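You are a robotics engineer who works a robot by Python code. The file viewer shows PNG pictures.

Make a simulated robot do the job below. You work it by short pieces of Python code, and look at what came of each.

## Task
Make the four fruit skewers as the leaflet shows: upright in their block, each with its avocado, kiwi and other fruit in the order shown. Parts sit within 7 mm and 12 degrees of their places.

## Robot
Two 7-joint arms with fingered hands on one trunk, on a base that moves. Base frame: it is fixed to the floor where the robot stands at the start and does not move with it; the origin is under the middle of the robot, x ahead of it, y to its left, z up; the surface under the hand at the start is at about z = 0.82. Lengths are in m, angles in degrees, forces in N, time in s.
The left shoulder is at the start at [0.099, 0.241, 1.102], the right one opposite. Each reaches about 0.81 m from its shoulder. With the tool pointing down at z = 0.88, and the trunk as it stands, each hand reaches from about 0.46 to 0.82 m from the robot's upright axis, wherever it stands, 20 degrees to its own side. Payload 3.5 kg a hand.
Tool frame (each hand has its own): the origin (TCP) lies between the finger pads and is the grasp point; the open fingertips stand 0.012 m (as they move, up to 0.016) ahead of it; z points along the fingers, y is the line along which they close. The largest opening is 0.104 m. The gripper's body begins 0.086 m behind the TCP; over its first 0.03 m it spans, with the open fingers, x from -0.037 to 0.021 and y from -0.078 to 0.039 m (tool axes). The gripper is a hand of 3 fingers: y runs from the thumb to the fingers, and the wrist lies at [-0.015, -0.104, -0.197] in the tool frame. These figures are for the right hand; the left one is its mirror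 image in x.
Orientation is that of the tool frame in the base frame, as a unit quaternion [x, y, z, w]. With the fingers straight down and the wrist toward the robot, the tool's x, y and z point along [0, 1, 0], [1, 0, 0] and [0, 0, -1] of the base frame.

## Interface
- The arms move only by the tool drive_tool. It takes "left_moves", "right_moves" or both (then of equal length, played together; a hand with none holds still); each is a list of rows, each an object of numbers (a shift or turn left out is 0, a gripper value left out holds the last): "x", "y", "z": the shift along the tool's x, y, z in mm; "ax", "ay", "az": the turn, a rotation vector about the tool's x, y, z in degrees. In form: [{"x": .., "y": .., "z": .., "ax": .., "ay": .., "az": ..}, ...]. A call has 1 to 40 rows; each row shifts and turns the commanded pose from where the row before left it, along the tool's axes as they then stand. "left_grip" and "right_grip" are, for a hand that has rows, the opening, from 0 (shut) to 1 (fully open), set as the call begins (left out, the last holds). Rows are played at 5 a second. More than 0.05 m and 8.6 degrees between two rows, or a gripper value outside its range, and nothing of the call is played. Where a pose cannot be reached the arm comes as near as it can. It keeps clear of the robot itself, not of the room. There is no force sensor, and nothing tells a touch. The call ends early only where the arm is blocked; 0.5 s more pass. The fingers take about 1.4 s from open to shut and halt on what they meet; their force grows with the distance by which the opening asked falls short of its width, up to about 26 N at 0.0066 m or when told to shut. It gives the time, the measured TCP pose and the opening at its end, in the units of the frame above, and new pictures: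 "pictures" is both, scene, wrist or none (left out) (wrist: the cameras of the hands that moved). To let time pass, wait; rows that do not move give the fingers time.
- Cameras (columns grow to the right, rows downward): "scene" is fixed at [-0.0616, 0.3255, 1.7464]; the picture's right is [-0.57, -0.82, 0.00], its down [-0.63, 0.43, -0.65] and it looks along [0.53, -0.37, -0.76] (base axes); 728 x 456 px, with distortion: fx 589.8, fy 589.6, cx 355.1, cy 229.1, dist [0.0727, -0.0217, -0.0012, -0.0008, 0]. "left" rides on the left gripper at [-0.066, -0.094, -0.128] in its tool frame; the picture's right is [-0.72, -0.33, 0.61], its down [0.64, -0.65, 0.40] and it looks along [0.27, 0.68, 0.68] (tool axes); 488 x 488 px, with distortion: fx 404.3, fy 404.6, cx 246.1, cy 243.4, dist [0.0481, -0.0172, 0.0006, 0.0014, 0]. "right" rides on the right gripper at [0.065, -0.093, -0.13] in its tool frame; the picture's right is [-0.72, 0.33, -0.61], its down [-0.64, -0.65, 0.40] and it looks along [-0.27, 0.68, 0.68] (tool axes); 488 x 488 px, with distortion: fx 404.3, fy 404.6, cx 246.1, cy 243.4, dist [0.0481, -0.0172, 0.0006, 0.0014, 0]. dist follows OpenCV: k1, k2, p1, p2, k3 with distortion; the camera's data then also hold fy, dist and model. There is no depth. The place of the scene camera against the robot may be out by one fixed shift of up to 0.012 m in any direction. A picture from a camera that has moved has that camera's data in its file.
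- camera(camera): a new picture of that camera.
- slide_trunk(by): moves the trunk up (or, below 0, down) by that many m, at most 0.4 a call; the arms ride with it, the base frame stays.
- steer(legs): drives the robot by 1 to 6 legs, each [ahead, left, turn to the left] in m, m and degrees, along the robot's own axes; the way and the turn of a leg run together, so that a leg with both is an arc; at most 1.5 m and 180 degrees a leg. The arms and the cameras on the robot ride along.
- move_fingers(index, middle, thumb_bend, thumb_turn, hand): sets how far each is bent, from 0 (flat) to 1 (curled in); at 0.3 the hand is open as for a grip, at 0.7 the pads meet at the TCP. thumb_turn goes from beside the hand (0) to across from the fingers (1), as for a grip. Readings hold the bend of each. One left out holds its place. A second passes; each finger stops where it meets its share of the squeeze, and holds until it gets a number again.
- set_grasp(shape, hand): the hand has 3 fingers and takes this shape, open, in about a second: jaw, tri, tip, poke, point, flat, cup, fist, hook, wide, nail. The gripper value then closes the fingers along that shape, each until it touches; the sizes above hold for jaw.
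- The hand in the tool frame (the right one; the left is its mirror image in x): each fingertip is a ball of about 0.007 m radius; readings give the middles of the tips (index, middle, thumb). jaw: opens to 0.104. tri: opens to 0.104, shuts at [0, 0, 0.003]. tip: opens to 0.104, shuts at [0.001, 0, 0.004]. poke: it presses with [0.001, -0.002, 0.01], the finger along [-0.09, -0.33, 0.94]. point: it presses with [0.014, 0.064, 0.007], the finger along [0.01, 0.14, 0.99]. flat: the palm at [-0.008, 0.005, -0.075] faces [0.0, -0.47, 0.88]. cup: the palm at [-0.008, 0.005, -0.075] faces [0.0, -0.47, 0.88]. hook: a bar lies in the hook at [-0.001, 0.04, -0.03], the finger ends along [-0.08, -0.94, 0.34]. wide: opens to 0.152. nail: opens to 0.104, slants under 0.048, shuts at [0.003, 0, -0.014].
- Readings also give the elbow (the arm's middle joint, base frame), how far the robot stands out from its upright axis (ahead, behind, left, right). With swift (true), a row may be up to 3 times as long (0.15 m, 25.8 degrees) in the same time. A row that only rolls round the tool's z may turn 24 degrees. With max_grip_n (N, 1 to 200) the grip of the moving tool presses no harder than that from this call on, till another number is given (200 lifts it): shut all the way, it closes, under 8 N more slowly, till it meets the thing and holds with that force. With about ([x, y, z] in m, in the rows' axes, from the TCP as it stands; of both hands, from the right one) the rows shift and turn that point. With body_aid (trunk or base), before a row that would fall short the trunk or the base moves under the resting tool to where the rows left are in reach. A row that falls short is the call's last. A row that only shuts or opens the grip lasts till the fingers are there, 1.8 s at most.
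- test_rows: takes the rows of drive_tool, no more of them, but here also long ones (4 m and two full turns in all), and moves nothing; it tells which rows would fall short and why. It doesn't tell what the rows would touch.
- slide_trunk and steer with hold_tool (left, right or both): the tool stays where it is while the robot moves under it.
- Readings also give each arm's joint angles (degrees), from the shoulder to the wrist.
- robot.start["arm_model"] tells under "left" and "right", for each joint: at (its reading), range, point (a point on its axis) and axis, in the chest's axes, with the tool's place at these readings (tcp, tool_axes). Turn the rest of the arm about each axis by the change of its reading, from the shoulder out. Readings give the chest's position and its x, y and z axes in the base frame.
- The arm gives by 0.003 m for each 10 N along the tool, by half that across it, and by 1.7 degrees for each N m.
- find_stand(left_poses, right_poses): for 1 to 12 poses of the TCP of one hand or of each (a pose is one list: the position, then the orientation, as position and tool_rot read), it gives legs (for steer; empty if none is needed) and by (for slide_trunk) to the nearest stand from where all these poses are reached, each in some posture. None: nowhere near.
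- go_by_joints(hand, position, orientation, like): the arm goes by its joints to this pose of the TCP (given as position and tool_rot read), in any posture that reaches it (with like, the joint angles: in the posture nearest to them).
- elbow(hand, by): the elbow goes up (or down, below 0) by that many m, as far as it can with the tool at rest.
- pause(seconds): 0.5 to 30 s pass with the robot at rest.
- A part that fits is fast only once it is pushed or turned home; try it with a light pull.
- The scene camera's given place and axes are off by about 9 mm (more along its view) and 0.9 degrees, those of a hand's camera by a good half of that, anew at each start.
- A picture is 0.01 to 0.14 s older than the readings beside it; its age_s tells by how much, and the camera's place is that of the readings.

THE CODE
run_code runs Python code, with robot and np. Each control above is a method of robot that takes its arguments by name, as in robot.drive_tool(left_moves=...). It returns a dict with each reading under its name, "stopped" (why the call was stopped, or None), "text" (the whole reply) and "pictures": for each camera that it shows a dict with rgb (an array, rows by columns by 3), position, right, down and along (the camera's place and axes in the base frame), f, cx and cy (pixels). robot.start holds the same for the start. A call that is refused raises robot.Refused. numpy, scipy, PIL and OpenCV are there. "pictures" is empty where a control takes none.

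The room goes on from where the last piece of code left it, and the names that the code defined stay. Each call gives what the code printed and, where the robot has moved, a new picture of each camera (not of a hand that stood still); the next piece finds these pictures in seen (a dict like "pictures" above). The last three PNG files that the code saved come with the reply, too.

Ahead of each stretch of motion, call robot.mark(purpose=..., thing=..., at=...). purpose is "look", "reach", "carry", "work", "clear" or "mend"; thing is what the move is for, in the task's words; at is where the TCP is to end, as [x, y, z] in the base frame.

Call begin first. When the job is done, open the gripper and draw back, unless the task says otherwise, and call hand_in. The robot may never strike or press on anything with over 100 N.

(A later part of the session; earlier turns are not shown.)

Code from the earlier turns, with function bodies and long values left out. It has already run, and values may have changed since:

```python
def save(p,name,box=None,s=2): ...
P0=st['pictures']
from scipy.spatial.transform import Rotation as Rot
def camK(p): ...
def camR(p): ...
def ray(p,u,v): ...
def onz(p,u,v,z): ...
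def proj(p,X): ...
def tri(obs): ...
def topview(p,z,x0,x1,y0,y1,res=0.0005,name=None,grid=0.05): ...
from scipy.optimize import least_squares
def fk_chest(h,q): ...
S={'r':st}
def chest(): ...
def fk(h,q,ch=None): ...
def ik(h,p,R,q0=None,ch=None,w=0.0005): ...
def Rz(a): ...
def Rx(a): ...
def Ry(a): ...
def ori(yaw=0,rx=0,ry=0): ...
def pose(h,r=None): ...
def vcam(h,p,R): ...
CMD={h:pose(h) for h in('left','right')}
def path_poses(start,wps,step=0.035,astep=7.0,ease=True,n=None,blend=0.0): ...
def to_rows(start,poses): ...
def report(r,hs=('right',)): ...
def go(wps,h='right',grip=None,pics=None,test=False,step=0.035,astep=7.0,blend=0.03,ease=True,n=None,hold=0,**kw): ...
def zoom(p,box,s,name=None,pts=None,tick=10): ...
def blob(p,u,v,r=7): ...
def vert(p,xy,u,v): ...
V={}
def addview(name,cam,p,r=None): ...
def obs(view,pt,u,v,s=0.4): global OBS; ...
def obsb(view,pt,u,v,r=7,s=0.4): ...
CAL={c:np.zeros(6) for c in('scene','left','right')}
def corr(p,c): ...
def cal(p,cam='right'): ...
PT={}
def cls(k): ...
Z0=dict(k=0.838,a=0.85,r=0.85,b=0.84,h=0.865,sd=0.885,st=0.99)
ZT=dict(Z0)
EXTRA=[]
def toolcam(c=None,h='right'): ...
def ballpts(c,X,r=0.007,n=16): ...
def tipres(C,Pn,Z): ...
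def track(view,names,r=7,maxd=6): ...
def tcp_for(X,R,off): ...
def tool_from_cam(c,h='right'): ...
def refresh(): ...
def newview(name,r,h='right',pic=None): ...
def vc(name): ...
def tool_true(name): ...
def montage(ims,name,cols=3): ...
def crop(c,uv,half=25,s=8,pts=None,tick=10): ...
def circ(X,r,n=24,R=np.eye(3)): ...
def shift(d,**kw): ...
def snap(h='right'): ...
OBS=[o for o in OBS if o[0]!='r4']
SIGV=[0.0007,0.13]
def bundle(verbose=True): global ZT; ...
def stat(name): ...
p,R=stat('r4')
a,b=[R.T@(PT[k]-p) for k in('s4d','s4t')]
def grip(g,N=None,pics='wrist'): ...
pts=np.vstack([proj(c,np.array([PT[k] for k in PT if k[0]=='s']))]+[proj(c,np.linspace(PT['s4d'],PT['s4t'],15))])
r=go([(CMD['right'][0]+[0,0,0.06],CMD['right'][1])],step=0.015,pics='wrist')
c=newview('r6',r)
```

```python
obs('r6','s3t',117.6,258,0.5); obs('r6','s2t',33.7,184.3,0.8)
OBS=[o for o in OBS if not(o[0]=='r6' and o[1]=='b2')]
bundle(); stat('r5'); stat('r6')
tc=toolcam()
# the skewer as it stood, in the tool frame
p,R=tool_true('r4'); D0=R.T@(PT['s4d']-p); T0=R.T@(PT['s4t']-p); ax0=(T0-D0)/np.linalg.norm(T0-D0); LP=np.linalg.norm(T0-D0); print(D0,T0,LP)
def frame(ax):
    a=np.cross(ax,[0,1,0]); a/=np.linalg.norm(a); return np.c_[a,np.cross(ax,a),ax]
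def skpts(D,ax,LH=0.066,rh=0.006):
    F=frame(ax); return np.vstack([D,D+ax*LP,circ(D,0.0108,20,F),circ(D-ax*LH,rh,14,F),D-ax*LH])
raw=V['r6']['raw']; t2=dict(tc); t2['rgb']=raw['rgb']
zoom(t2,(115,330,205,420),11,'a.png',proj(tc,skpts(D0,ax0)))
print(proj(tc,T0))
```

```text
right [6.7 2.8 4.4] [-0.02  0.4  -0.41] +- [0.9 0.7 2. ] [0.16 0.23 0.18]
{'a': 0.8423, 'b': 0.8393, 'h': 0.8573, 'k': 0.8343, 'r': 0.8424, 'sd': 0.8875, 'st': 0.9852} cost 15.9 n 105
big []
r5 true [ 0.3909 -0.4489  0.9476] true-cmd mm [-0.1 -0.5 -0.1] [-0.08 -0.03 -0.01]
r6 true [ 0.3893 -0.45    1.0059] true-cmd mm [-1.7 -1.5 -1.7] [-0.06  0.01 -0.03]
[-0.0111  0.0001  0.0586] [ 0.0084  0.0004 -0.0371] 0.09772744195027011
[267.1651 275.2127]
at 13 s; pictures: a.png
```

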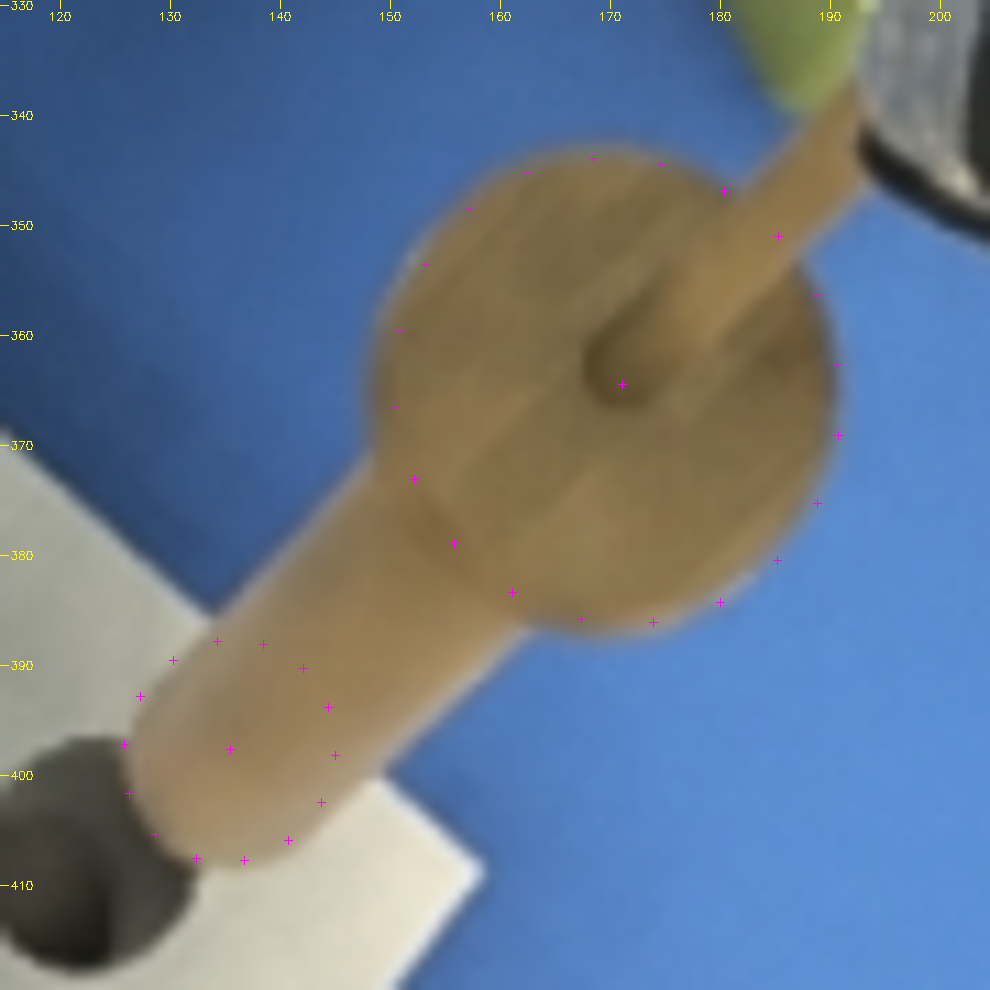

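```python
Bt=D0-ax0*0.066
Rc=CMD['right'][1]
tgt=PT['h1']+[0,0,0.014]-Rc@Bt; print(tgt)
p0=CMD['right'][0]
wps=[(p0+[0.07,0.02,0.01],Rc),(tgt+[-0.02,-0.03,0.022],Rc),(tgt,Rc)]
t=go(wps,test=True)
r=go(wps,pics='wrist')
c=newview('r7',r); cl=newview('l7',r,'left',snap('left'))
print(track('r7',['h1','h2','h3','h4'],12),track('l7',['h1','h2','h3','h4'],7))
p,R=tool_true('r7')
sp=skpts(p+R@D0,R@ax0)
zoom(c,(90,330,210,450),8,'a.png',proj(c,np.vstack([sp,circ(PT['h1'],0.0067)])))
zoom(cl,(260,130,420,310),6,'b.png',proj(cl,np.vstack([sp,circ(PT['h1'],0.0067)])))
```

```text
[ 0.711  -0.0105  0.997 ]
every row is in reach
right fingertips at the last pose, as now bent (base frame): [[0.714, -0.007, 0.992], [0.711, -0.031, 1.05], [0.702, -0.012, 0.993]]
right t 17.7 stop None p [ 0.7087 -0.0109  0.9932] err mm [-2.3 -0.4 -3.8] deg [0.18 0.04 0.17] w 0.0 q [100.0, 4.4, -59.8, 48.1, 62.9, -71.3, 24.8]
{'h2': ([-2.4, 2.3], 18.2)} {'h1': ([-0.2, -0.4], 8.4), 'h2': ([-0.0, -0.6], 7.8), 'h3': ([-0.2, -0.5], 7.5), 'h4': ([-0.3, -0.4], 7.3)}
at 18 s; pictures: scene, right, a.png, b.png
```

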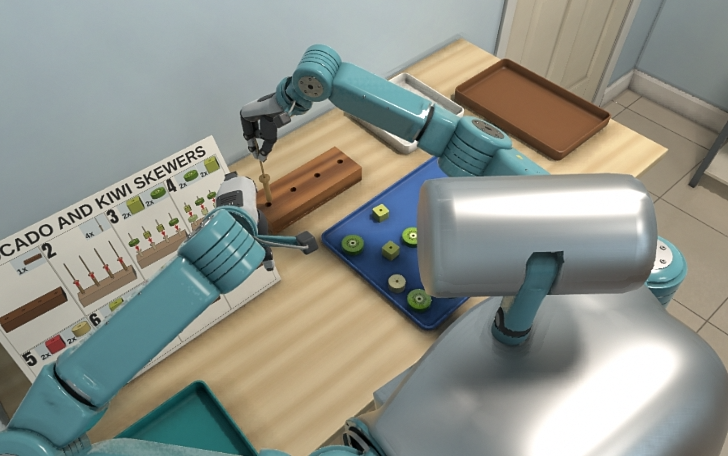

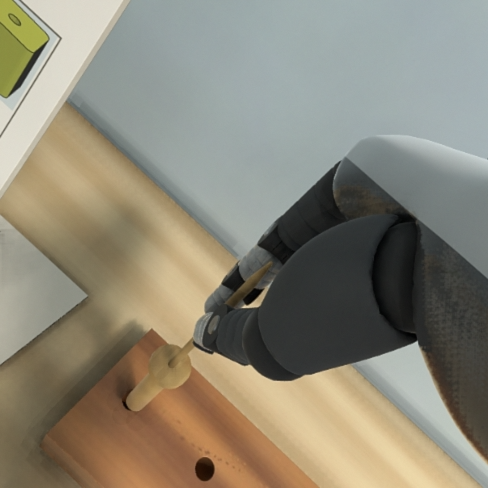

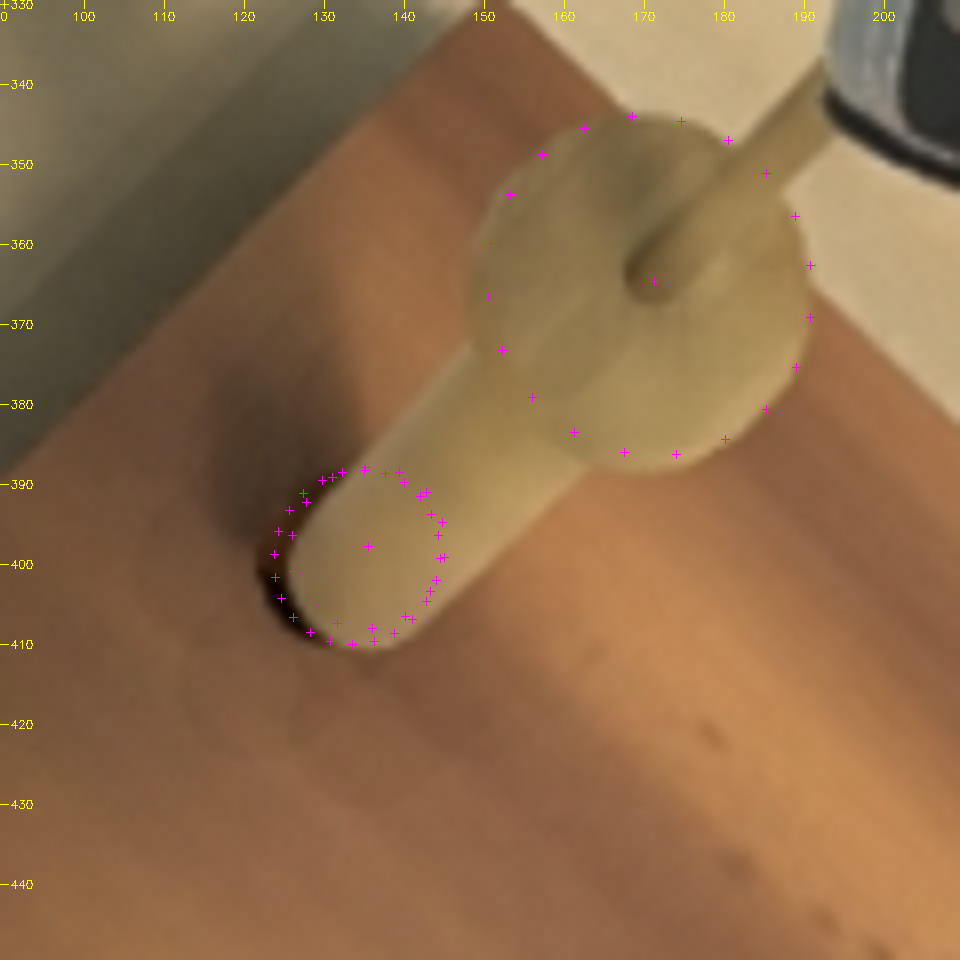

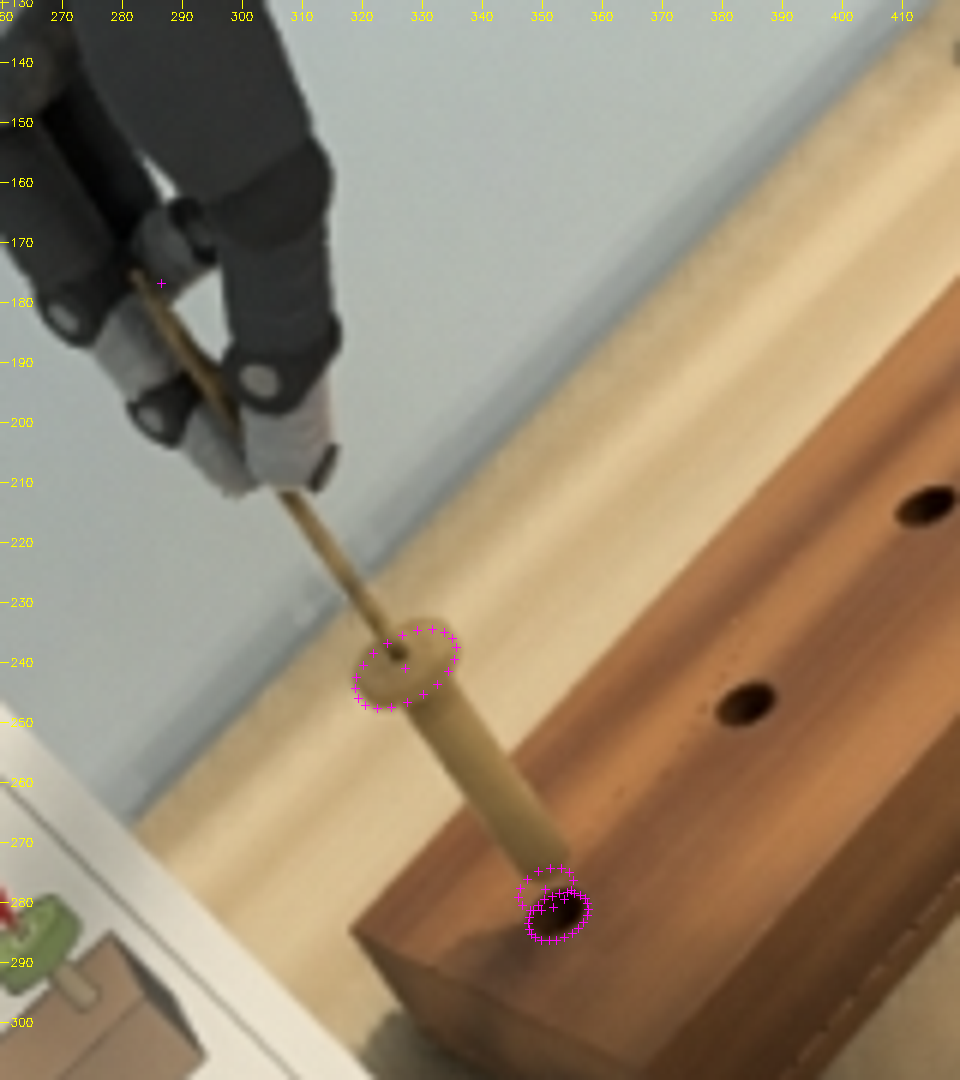

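```python
ims=[crop(cl,(283,177),14,14,tick=5),crop(cl,(327,240),14,14,tick=5),crop(cl,(351,277),14,14,tick=5),crop(c,(270,263),14,14,tick=5),crop(c,(134,400),14,14,tick=5),crop(c,(204,468),14,14,tick=5),
 crop(c,(152,330),14,14,tick=5),crop(c,(46,436),14,14,tick=5),crop(cl,(322,285),14,14,tick=5)]
montage(ims,'a.png')
print(blob(c,204,468,16))
print('leaflet corner',tri([(vc('s1'),212,134.7),(cal(P0['left'],'left'),258,223)]), tri([(vc('s1'),281,280),(vc('l1'),422,412)]))
```

```text
(np.float64(204.23), np.float64(468.95), np.float64(21.3))
leaflet corner (array([0.7045, 0.0683, 1.0755]), [array([2.6, 4.2]), array([-5.3, -4.8])]) (array([0.5618, 0.0561, 0.8156]), [array([-0.3, -0.1]), array([0.6, 0.2])])
at 18 s; pictures: a.png
```

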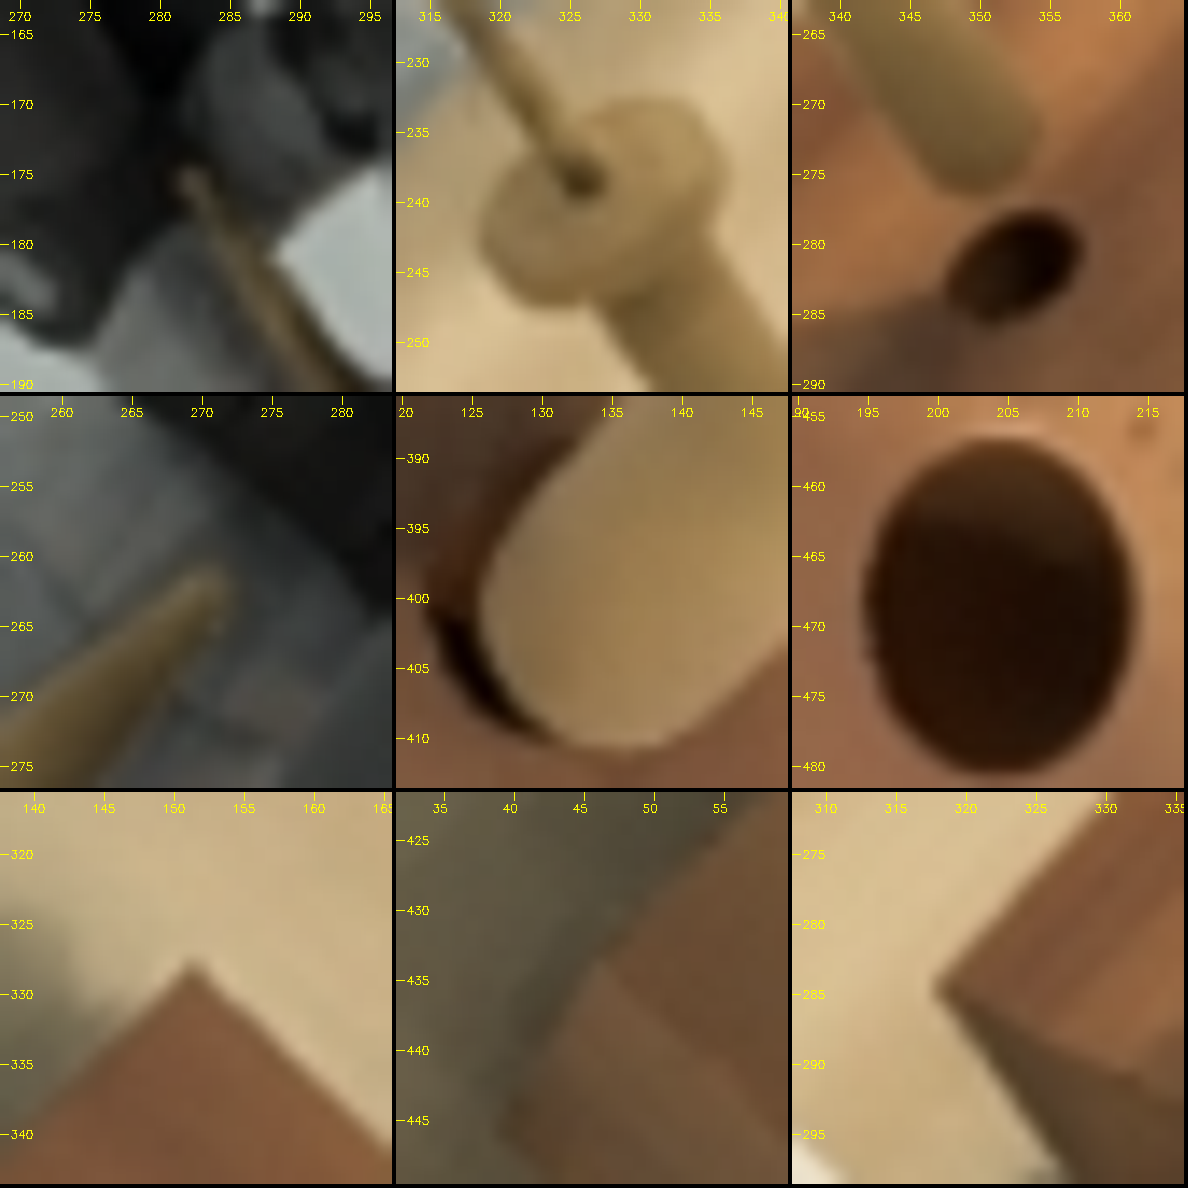

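```python
def fit_rim(c,uvs,z,r=None):
    X=np.array([onz(c,u,v,z)[:2] for u,v in uvs]); x0=np.r_[X.mean(0),0.0067]
    f=lambda x: np.linalg.norm(X-x[:2],axis=1)-(r or x[2])
    s=least_squares(f,x0,x_scale=0.001); return proj(c,np.r_[s.x[:2],z]),(r or s.x[2]),np.round(f(s.x)*1000,2)
u2,rh,e=fit_rim(c,[(194.6,468.8),(214.2,468.6),(204.5,456.6),(204.3,480.5),(197.4,460.3),(211.4,460.3),(197.3,477),(211.2,477)],ZT['h']); print(u2,rh,e)
X=np.array([onz(c,u,v,ZT['h'])[:2] for u,v in[(121.7,400),(123.3,405.3),(127,409),(130.5,410.4),(131.8,388.8),(126.5,391.8)]])
s=least_squares(lambda x:np.linalg.norm(X-x,axis=1)-rh,PT['h1'][:2],x_scale=0.001); u1=proj(c,np.r_[s.x,ZT['h']]); print(u1,s.fun*1000)
obs('r7','h2',*u2,0.3); obs('r7','h1',*u1,0.5); obs('r7','hA',151.4,327.6,0.5); obs('l7','hA',317.8,284.6,0.5); obs('l7','h1',352.4,281.6,0.3)
obs('r7','q7t',270.6,262,0.8); obs('r7','q7d',171.2,364,0.5); obs('r7','q7b',135.1,400.8,0.5)
obs('l7','q7t',282,175.3,0.5); obs('l7','q7d',326.8,239.3,0.5); obs('l7','q7b',350.2,273.0,0.4)
PT['q7t']=p+R@T0; PT['q7d']=p+R@D0; PT['q7b']=p+R@Bt
def skcon(n):
    def e(C,Pn,Z):
        t,d,b=[Pn[n+k] for k in 'tdb']; ax=(t-d)/np.linalg.norm(t-d)
        return np.r_[(np.linalg.norm(t-d)-(Z['st']-Z['sd']))/0.0005,np.cross(ax,b-d)/0.0001]
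    return e
EXTRA.append(skcon('q7'))
bundle(2); stat('r7')
t,d,b=[PT['q7'+k] for k in 'tdb']; ax=(t-b)/np.linalg.norm(t-b)
print('LH',np.linalg.norm(d-b),'tilt',np.degrees(ax[:2]),'bottom-hole mm',(b-PT['h1'])*1000)
```

```text
[204.467  468.3942] 0.006674504001498982 [ 0.07  0.13 -0.06 -0.1  -0.01 -0.03  0.03 -0.02]
[132.6657 399.5605] [ 0.2611  0.0049 -0.1263 -0.0641  0.0682 -0.3042]
scene [1.5 0.  5.1] [0.09 0.54 1.15] +- [5.  4.9 3.3] [0.26 0.26 0.19]
left [-6.7  2.6 -1.4] [-0.03 -0.24 -0.33] +- [2.3 2.7 2.7] [0.28 0.26 0.18]
right [7.  2.9 3.9] [-0.02  0.32 -0.49] +- [0.7 0.6 1.8] [0.12 0.16 0.11]
{'a': 0.8422, 'b': 0.8396, 'h': 0.857, 'k': 0.8343, 'r': 0.8424, 'sd': 0.8877, 'st': 0.9854} cost 17.7 n 119
a1 [ 0.5466 -0.482   0.8422] [1.4 1.  1.5]
a2 [ 0.4891 -0.4353  0.8422] [1.3 0.7 1.5]
a3 [ 0.5131 -0.3134  0.8422] [1.3 0.6 1.5]
a4 [ 0.5735 -0.1934  0.8422] [1.4 0.8 1.5]
a5 [ 0.4215 -0.305   0.8422] [1.3 0.7 1.5]
a6 [ 0.4837 -0.1492  0.8422] [1.7 1.3 1.5]
b1 [ 0.4152 -0.1103  0.8396] [3.1 2.7 5. ]
b2 [ 0.3978 -0.5081  0.8396] [2.3 1.4 5. ]
h1 [ 0.71   -0.009   0.8571] [1.6 1.  1.6]
h2 [ 0.7162 -0.0727  0.8571] [1.5 0.9 1.6]
h3 [ 0.7224 -0.1364  0.857 ] [1.5 0.9 1.6]
h4 [ 0.7286 -0.2001  0.857 ] [1.5 0.8 1.6]
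hA [0.7525 0.0193 0.857 ] [1.7 1.1 1.6]
k1 [ 0.5696 -0.4183  0.8343] [1.4 0.8 1.5]
k2 [ 0.4784 -0.376   0.8343] [1.3 0.6 1.5]
k3 [ 0.4863 -0.2083  0.8343] [1.4 0.8 1.5]
k4 [ 0.5421 -0.0996  0.8343] [1.5 1.  1.5]
k5 [ 0.3631 -0.1212  0.8343] [1.7 1.4 1.5]
q7b [ 0.7046 -0.0108  0.8748] [1.6 0.9 1.8]
q7d [ 0.7081 -0.0097  0.9347] [1.6 0.9 1.9]
q7t [ 0.7139 -0.0077  1.0321] [2.1 0.8 2. ]
r1 [ 0.5655 -0.3297  0.8424] [1.4 0.7 1.6]
s2d [ 0.3789 -0.3488  0.8877] [1.3 0.7 1.5]
s2t [ 0.3789 -0.3486  0.9854] [1.3 0.6 1.3]
s3d [ 0.3846 -0.3983  0.8877] [1.3 0.6 1.5]
s3t [ 0.3848 -0.3983  0.9854] [1.2 0.5 1.3]
s4d [ 0.3906 -0.4479  0.8877] [1.3 0.6 1.5]
s4t [ 0.3907 -0.4481  0.9854] [1.3 0.6 1.4]
l0 [ 0.  -0.2  0. ] [ 0.07  0.   -0.04]
l1 [-0.1  0.2  0. ] [-0.05 -0.04  0.  ]
l7 [-0.1  0.1 -0.1] [-0.03  0.01  0.  ]
r0 [0.1 0.1 0.4] [-0.04  0.06 -0.05]
r1 [-0.2  0.3  0.1] [ 0.02  0.   -0.03]
r2 [-0.1  0.1  0. ] [-0.05  0.02  0.04]
r3 [0.2 0.6 0.3] [-0.06 -0.   -0.01]
r4 [-0.1 -0.1 -0.3] [ 0.04 -0.05  0.03]
r5 [-0.2  0.1 -0.4] [ 0.03 -0.05  0.01]
r6 [ 0.2 -1.3 -0. ] [ 0.06  0.01 -0.03]
r7 [ 0.1 -0.1 -0.1] [ 0.03  0.01 -0.01]
s1 [0. 0. 0.] [0.   0.02 0.03]
big []
r7 true [ 0.7087 -0.0108  0.9934] true-cmd mm [-2.3 -0.3 -3.6] [0.1  0.06 0.11]
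LH 0.05999260889228426 tilt [3.3735 1.1293] bottom-hole mm [-5.4732 -1.7971 17.6914]
at 18 s; pictures: none, as the robot has not moved
```

```python
def align_move(b,ax,target,**kw):
    """rigid move that makes axis ax vertical and takes point b to target"""
    w=np.cross(ax,[0,0,1]); dR=Rot.from_rotvec(w/np.linalg.norm(w)*np.arcsin(np.linalg.norm(w))).as_matrix() if np.linalg.norm(w)>1e-6 else np.eye(3)
    pc,Rc=CMD['right']; pt=kw.pop('ptrue')
    pn=np.array(target)+dR@(pt-b)
    return go([(pc+(pn-pt),dR@Rc)],**kw)
p,R=tool_true('r7'); SK=dict(t=R.T@(t-p),d=R.T@(d-p),b=R.T@(b-p)); print(SK)
r=align_move(b,ax,PT['h1']+[0,0,0.004],ptrue=p,n=3,pics='wrist')
def look(n):
    c=newview('r%s'%n,S['r'],'right',snap('right')); cl=newview('l%s'%n,S['r'],'left',snap('left')); return c,cl
c,cl=look(8)
def show_skewer(n,hole):
    c,cl=vc('r%s'%n),vc('l%s'%n); p,R=tool_true('r%s'%n); t,d,b=[p+R@SK[k] for k in 'tdb']; F=frame((t-b)/np.linalg.norm(t-b))
    ims=[]
    for cc in(cl,c):
        ims+=[crop(cc,proj(cc,t),14,14,[proj(cc,t)],5),crop(cc,proj(cc,d),14 if cc is cl else 28,14 if cc is cl else 7,proj(cc,np.vstack([d,circ(d,0.0109,12,F)])),5 if cc is cl else 10),crop(cc,proj(cc,b),14,14,proj(cc,np.vstack([b,circ(b,0.006,12,F)])),5)]
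    montage(ims,'a.png'); print([(np.round(proj(cl,X),1).tolist(),np.round(proj(c,X),1).tolist()) for X in(t,d,b,PT[hole])])
show_skewer(8,'h1')
print(track('r8',['h2'],16),track('l8',['h2','h3','h4'],7))
```

```text
{'t': array([ 0.0092,  0.006 , -0.0376]), 'd': array([-0.0107, -0.0004,  0.0578]), 'b': array([-0.0229, -0.0043,  0.1164])}
right t 18.7 stop None p [ 0.7063 -0.0103  0.9823] err mm [-3.2  0.8 -1. ] deg [0.28 0.22 0.24] w 0.0 q [96.4, 8.2, -60.4, 57.0, 59.9, -68.7, 29.2]
[([288.8, 183.6], [271.1, 262.3]), ([328.7, 246.4], [171.1, 364.3]), ([349.7, 279.4], [135.4, 400.9]), ([351.8, 281.7], [135.3, 404.0])]
{'h2': ([-1.0, -0.4], 22.1)} {'h2': ([0.8, -0.3], 7.7), 'h3': ([0.5, -0.2], 7.4), 'h4': ([0.5, -0.2], 7.4)}
at 19 s; pictures: scene, right, a.png
```

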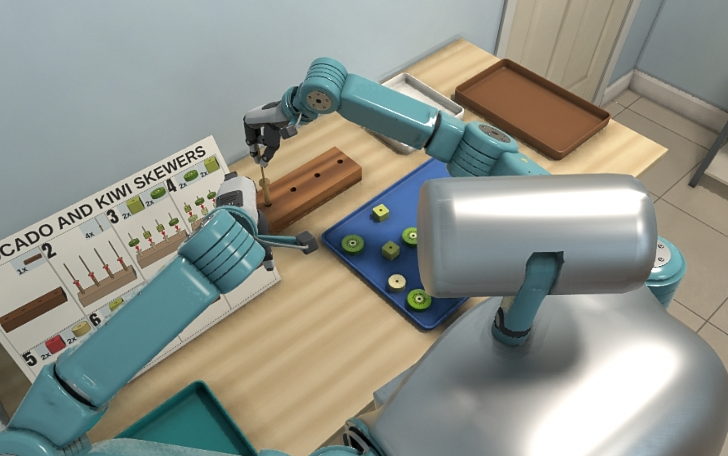

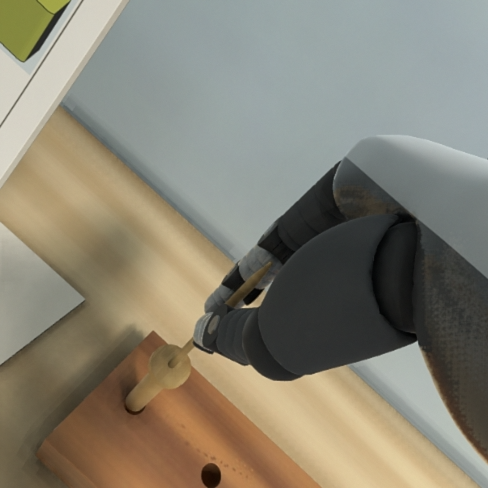

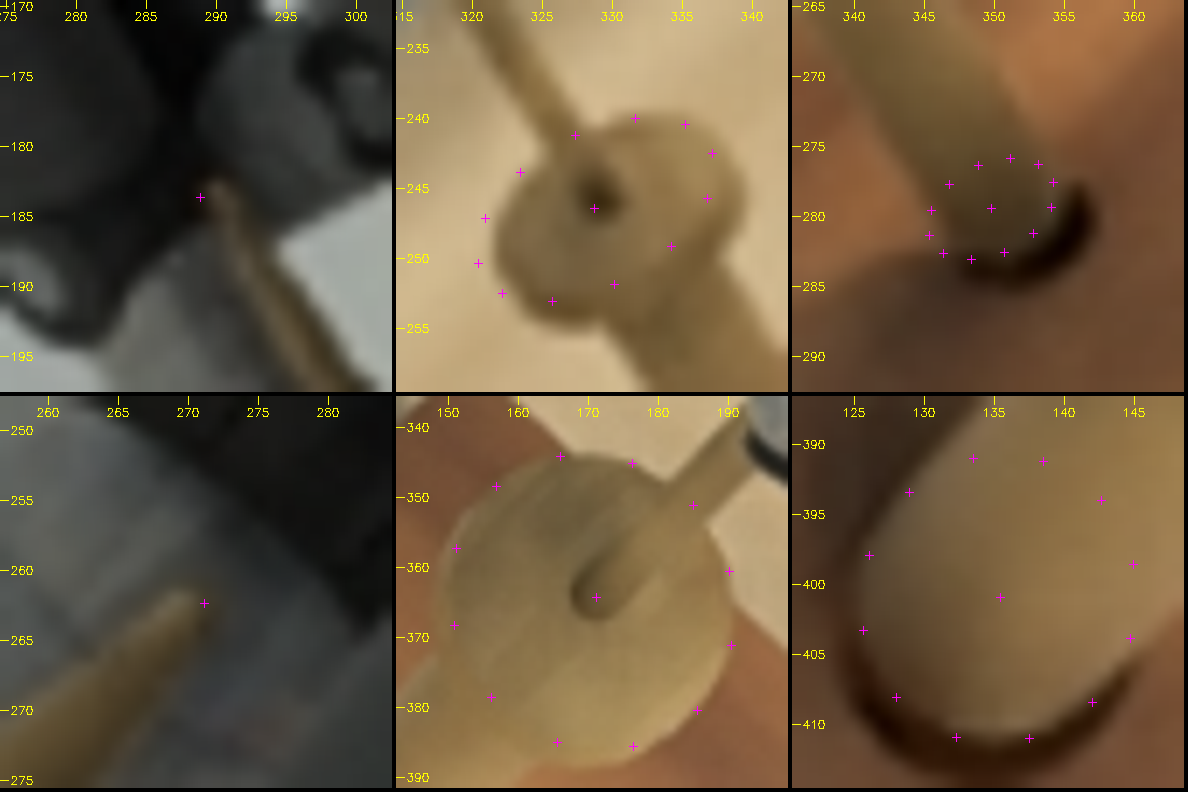

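```python
def hole_from_rim(c,uvs,k,rh=0.0067):
    X=np.array([onz(c,u,v,ZT['h'])[:2] for u,v in uvs])
    s=least_squares(lambda x:np.linalg.norm(X-x,axis=1)-rh,PT[k][:2],x_scale=0.001); print('rim res',s.fun*1000); return proj(c,np.r_[s.x,ZT['h']])
c=vc('r8')
u1=hole_from_rim(c,[(123.5,403),(125.3,409.5),(130,413.5),(134.5,414.4),(140,412.7),(144.3,407)],'h1'); print(u1)
obs('r8','h1',*u1,0.4); obs('l8','h1',352.4,281.5,0.4)
def qobs(n,rt,rd,rb,lt,ld,lb):
    p,R=tool_true('r%s'%n)
    for k,a,b,s in zip('tdb',(rt,rd,rb),(lt,ld,lb),(0.7,0.5,0.4)):
        PT['q%s%s'%(n,k)]=p+R@SK[k]
        if a is not None: obs('r%s'%n,'q%s%s'%(n,k),*a,s)
        if b is not None: obs('l%s'%n,'q%s%s'%(n,k),*b,s)
    EXTRA.append(skcon('q%s'%n)); EXTRA.append(lambda C,Pn,Z:(np.linalg.norm(Pn['q%sd'%n]-Pn['q%sb'%n])-0.060)/0.0005)
qobs(8,(270.4,262.3),(171.0,364.2),(135.0,400.6),(290.2,183.2),(330,246.6),(351.1,279.6))
bundle(); stat('r8')
def qstat(n,hole):
    t,d,b=[PT['q%s%s'%(n,k)] for k in 'tdb']; ax=(t-b)/np.linalg.norm(t-b)
    print('tilt',np.degrees(ax[:2]),'bottom-hole mm',(b-PT[hole])*1000); p,R=tool_true('r%s'%n); SK.update(t=R.T@(t-p),d=R.T@(d-p),b=R.T@(b-p)); return b,ax,p
b,ax,p=qstat(8,'h1')
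```

```text
rim res [ 0.0474 -0.0206 -0.0492  0.0011  0.08   -0.0329]
[134.4991 402.9355]
right [7.3 3.1 3.8] [ 0.01  0.28 -0.5 ] +- [0.6 0.5 1.8] [0.11 0.15 0.11]
{'a': 0.8423, 'b': 0.8396, 'h': 0.8571, 'k': 0.8344, 'r': 0.8424, 'sd': 0.8876, 'st': 0.9854} cost 19.5 n 131
big []
r8 true [ 0.7062 -0.0106  0.982 ] true-cmd mm [-3.2  0.5 -1.3] [0.17 0.27 0.08]
tilt [ 0.367  -0.1423] bottom-hole mm [-0.8275  0.6917  4.9029]
at 19 s; pictures: none, as the robot has not moved
```

```python
p0,R0=CMD['right']; dxy=np.r_[-(b-PT['h1'])[:2],0]
r=go([(p0+dxy+[0,0,-0.002],R0),(p0+dxy+[0,0,-0.014],R0)],step=0.004,ease=False,blend=0,pics='wrist')
c,cl=look(9); print(track('r9',['h2'],16),track('l9',['h2','h3','h4'],7))
show_skewer(9,'h1')
```

```text
right t 20.0 stop None p [ 0.7085 -0.0119  0.9683] err mm [-1.8 -0.1 -1. ] deg [0.28 0.22 0.24] w 0.0 q [95.8, 8.9, -62.7, 57.0, 60.9, -66.4, 29.4]
{'h2': ([1.8, 1.3], 22.9)} {'h2': ([0.5, -0.2], 7.9), 'h3': ([0.4, -0.1], 7.5), 'h4': ([0.3, -0.1], 7.4)}
[([296.0, 191.8], [270.5, 262.5]), ([334.7, 252.8], [170.8, 364.2]), ([355.2, 285.0], [135.0, 400.7]), ([352.0, 281.7], [136.5, 395.4])]
at 20 s; pictures: scene, right, a.png
```

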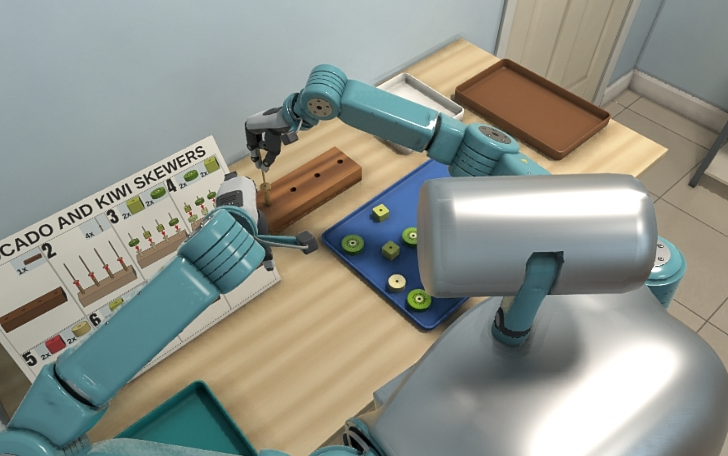

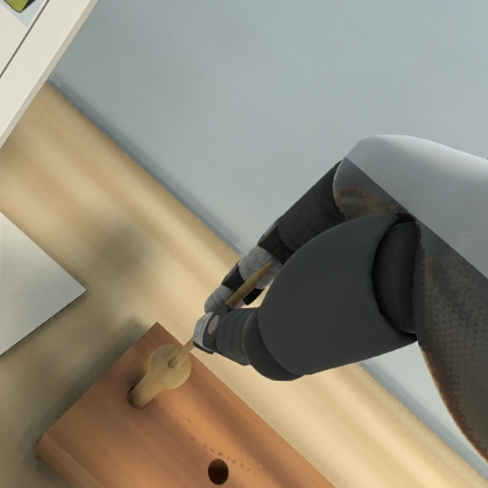

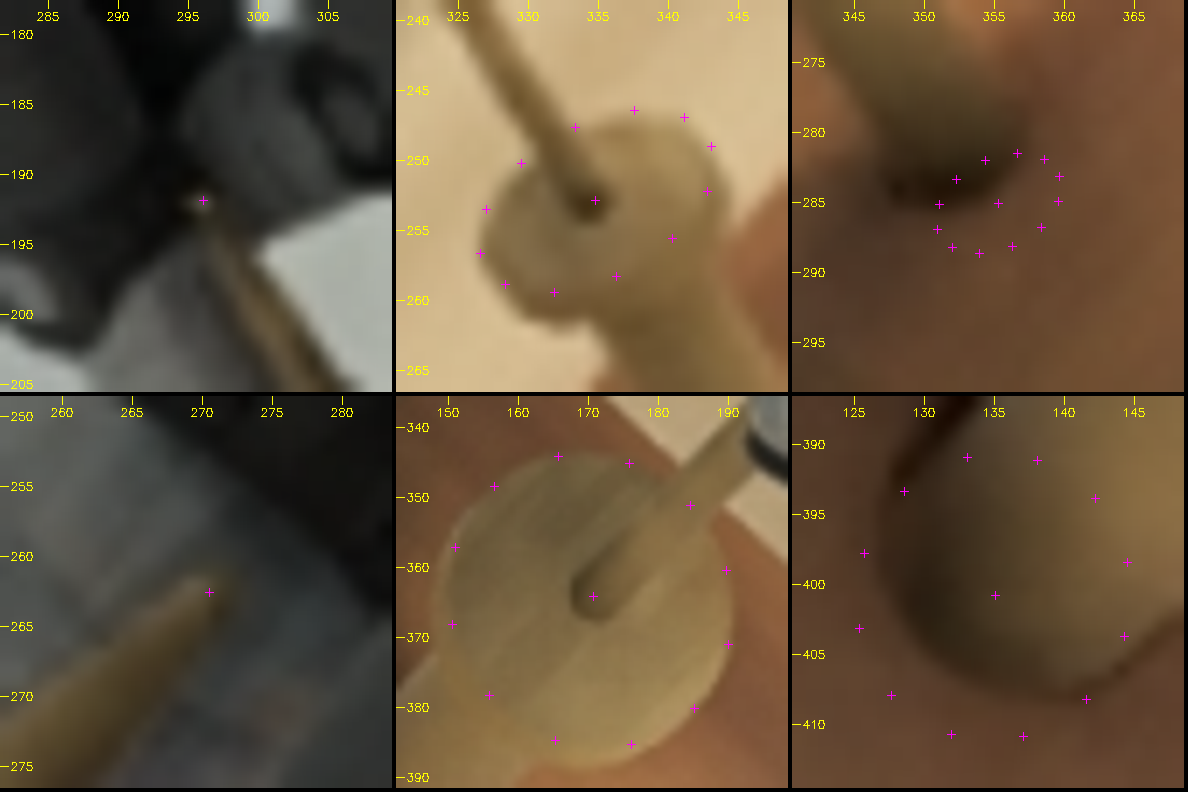

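```python
robot.mark(purpose='work',thing='skewer into the block',at=(CMD['right'][0]+[0,0,-0.023]).round(4).tolist())
r=shift([0,0,-0.023],step=0.006,ease=False,pics='wrist')
c,cl=look(10); print(track('l10',['h2','h3','h4'],7))
show_skewer(10,'h1')
p,R=tool_true('r10'); print((p+R@SK['b']-PT['h1'])*1000)
```

```text
right t 21.3 stop None p [ 0.7079 -0.0108  0.9459] err mm [-2.4  1.  -0.4] deg [0.22 0.14 0.08] w 0.0 q [93.4, 9.4, -63.1, 58.0, 59.6, -64.6, 29.8]
{'h2': ([0.5, -0.2], 7.9), 'h3': ([0.3, -0.1], 7.5), 'h4': ([0.3, -0.1], 7.4)}
[([305.0, 207.6], [270.1, 262.4]), ([342.0, 265.9], [170.5, 364.1]), ([361.8, 296.8], [134.8, 400.7]), ([352.0, 281.7], [149.9, 383.8])]
[  0.8747  -0.4661 -31.3615]
at 21 s; pictures: scene, right, a.png
```

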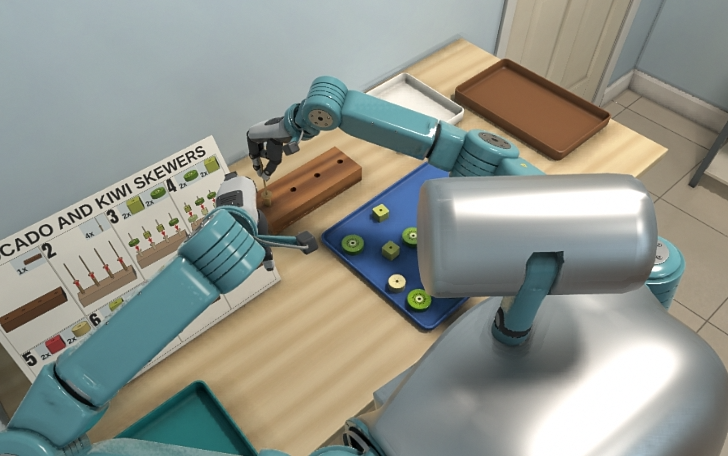

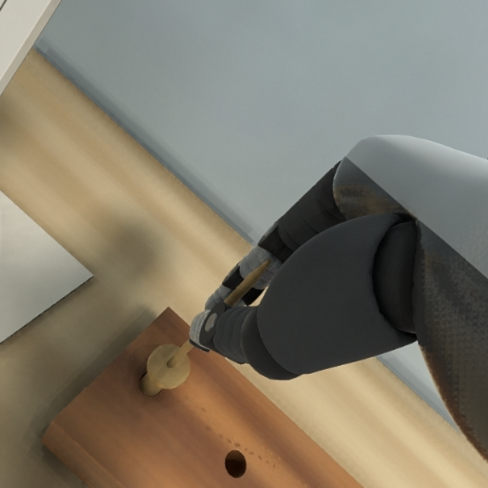

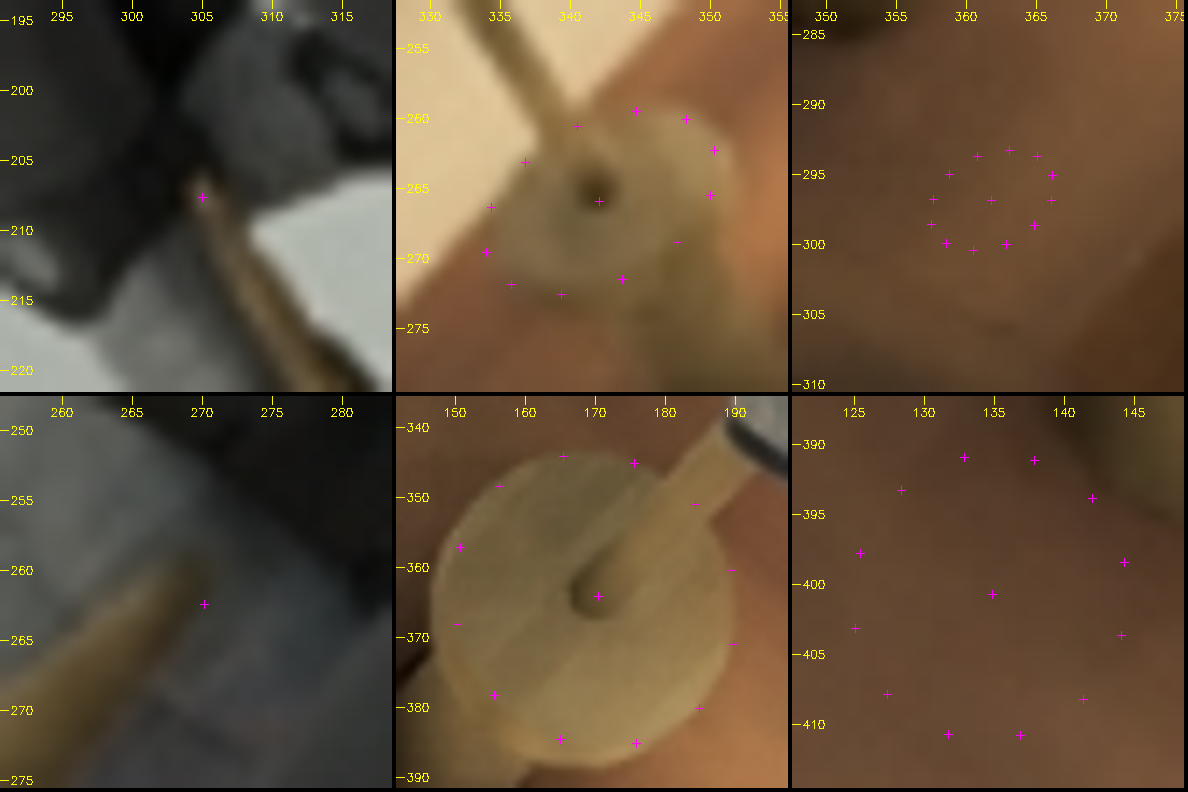

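```python
r=shift([-0.0005,0.0003,-0.004],n=2,pics='wrist')
c,cl=look(11); print(track('l11',['h2','h3','h4'],7))
show_skewer(11,'h1'); print(r['right_fingertips'])
p,R=tool_true('r11'); print((p+R@SK['b']-PT['h1'])*1000)
```

```text
right t 22.2 stop None p [ 0.7063 -0.0102  0.9409] err mm [-3.5  1.3 -1.4] deg [0.09 0.36 0.17] w 0.0 q [92.7, 9.5, -63.2, 58.4, 59.2, -64.2, 30.1]
{'h2': ([0.8, -0.4], 7.7), 'h3': ([0.6, -0.4], 7.6), 'h4': ([0.5, -0.4], 7.4)}
[([307.1, 211.8], [270.1, 262.2]), ([344.0, 269.7], [170.5, 364.0]), ([363.7, 300.4], [134.8, 400.6]), ([352.0, 281.5], [157.0, 379.9])]
[[0.0015, 0.0043, 0.0032], [-0.0089, -0.0028, -0.0584], [0.0015, -0.0029, 0.0017]]
[ -1.1191   0.8406 -36.5036]
at 22 s; pictures: scene, right, a.png
```

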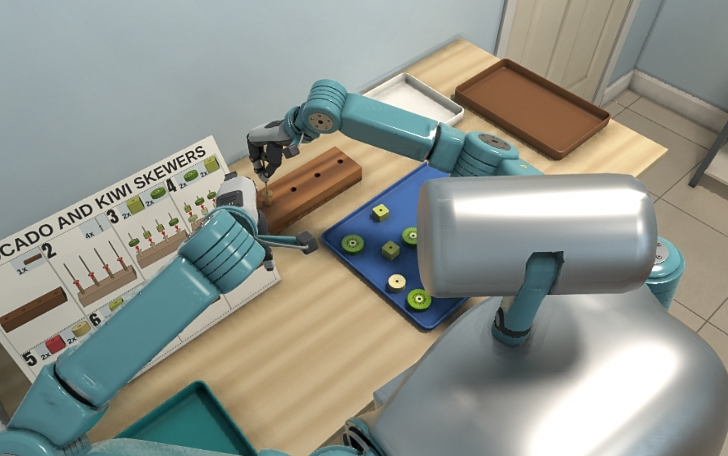

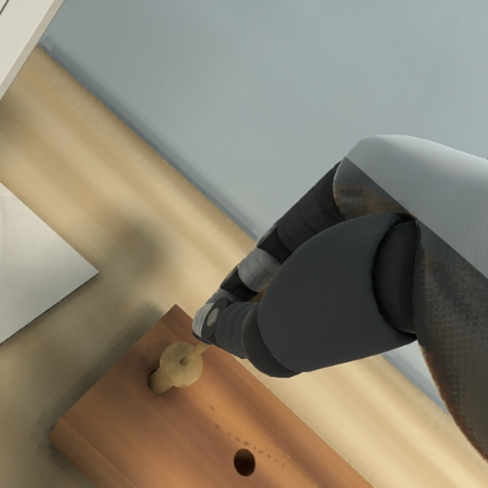

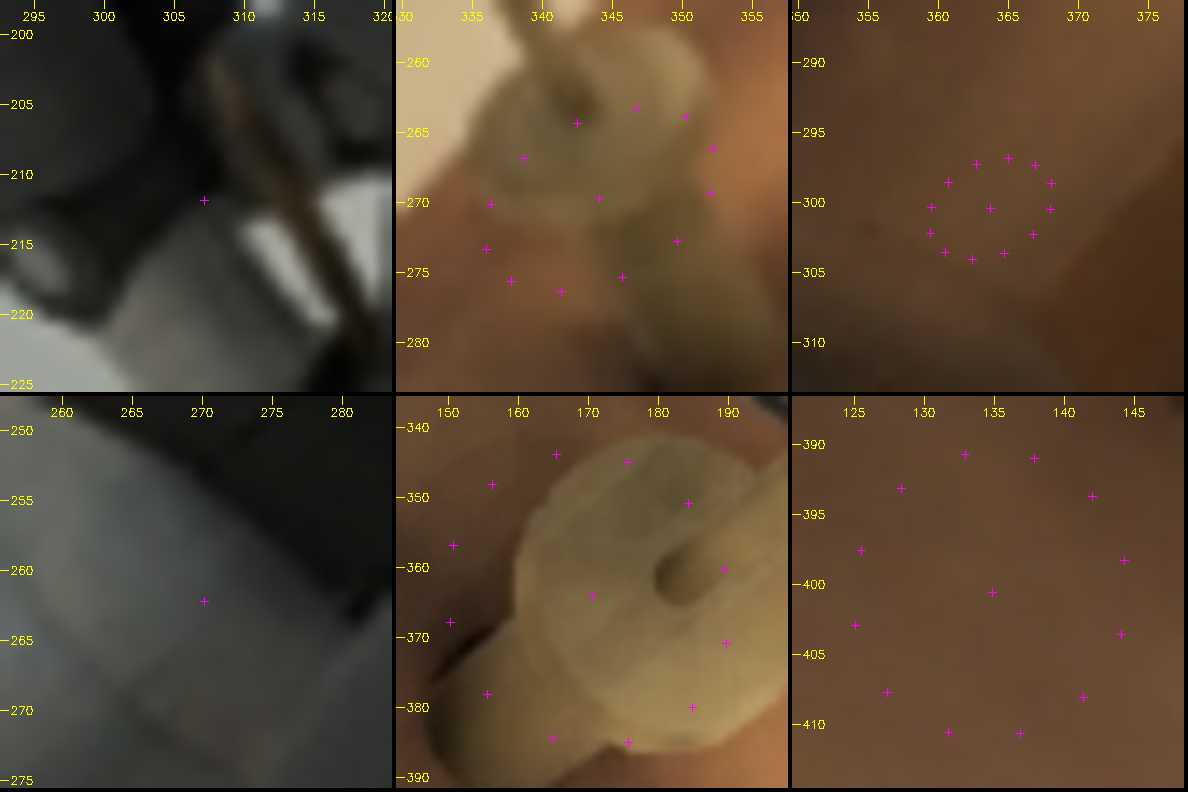

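```python
p0,R0=CMD['right']
robot.mark(purpose='clear',thing='skewer',at=(p0+[0,-0.003,0.075]).round(4).tolist())
r=grip(0.3,pics='none')
r=go([(p0+[0,-0.003,0.02],R0),(p0+[0,-0.003,0.075],R0)],step=0.025,pics='wrist')
c,cl=look(12); print(track('l12',['h2','h3','h4'],7),track('r12',['h2'],12))
print([(v,[o[2:4] for o in OBS if o[0]==v and o[1] in('h2','h4')]) for v in('l1','l7','l10','l11','l12')])
Dn=PT['h1']+[0,0,0.030]; Tn=Dn+[0,0,LP]
zoom(cl,(280,180,400,300),8,'a.png',proj(cl,np.vstack([Dn,Tn,circ(Dn,0.0109,12),circ(PT['h1'],0.0067,10)])))
zoom(c,(100,300,250,450),6,'b.png',proj(c,np.vstack([Dn,Tn,circ(Dn,0.0109,12),circ(PT['h1'],0.0067,10)])))
```

```text
right t 23.5 stop None p [ 0.7076 -0.0112  0.9406] err mm [-2.2  0.3 -1.7] deg [0.1  0.37 0.1 ] w 0.0326 q [92.8, 9.5, -63.2, 58.3, 59.2, -64.3, 30.1]
tips [[-0.0008, 0.0232, 0.0039], [-0.0089, -0.0035, -0.0473], [0.0, -0.0236, 0.003]] [0.57, 0.94, 0.58, 1.0]
right t 24.9 stop None p [ 0.7063 -0.0146  1.0166] err mm [-3.5 -0.1 -0.7] deg [0.1  0.37 0.1 ] w 0.0326 q [100.3, 7.7, -59.6, 54.5, 62.3, -71.1, 27.7]
{'h2': ([0.8, -0.6], 7.7), 'h3': ([0.7, -0.5], 7.5), 'h4': ([0.6, -0.5], 7.4)} {'h2': ([2.3, 1.9], 17.3)}
[('l1', [(384.49, 247.15), (443.71, 182.5)]), ('l7', [(384.16, 247.01), (443.32, 182.44)]), ('l10', [(384.11, 246.84), (443.29, 182.27)]), ('l11', [(384.38, 246.42), (443.49, 181.82)]), ('l12', [(384.59, 246.44), (443.76, 181.9)])]
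at 25 s; pictures: scene, right, a.png, b.png
```

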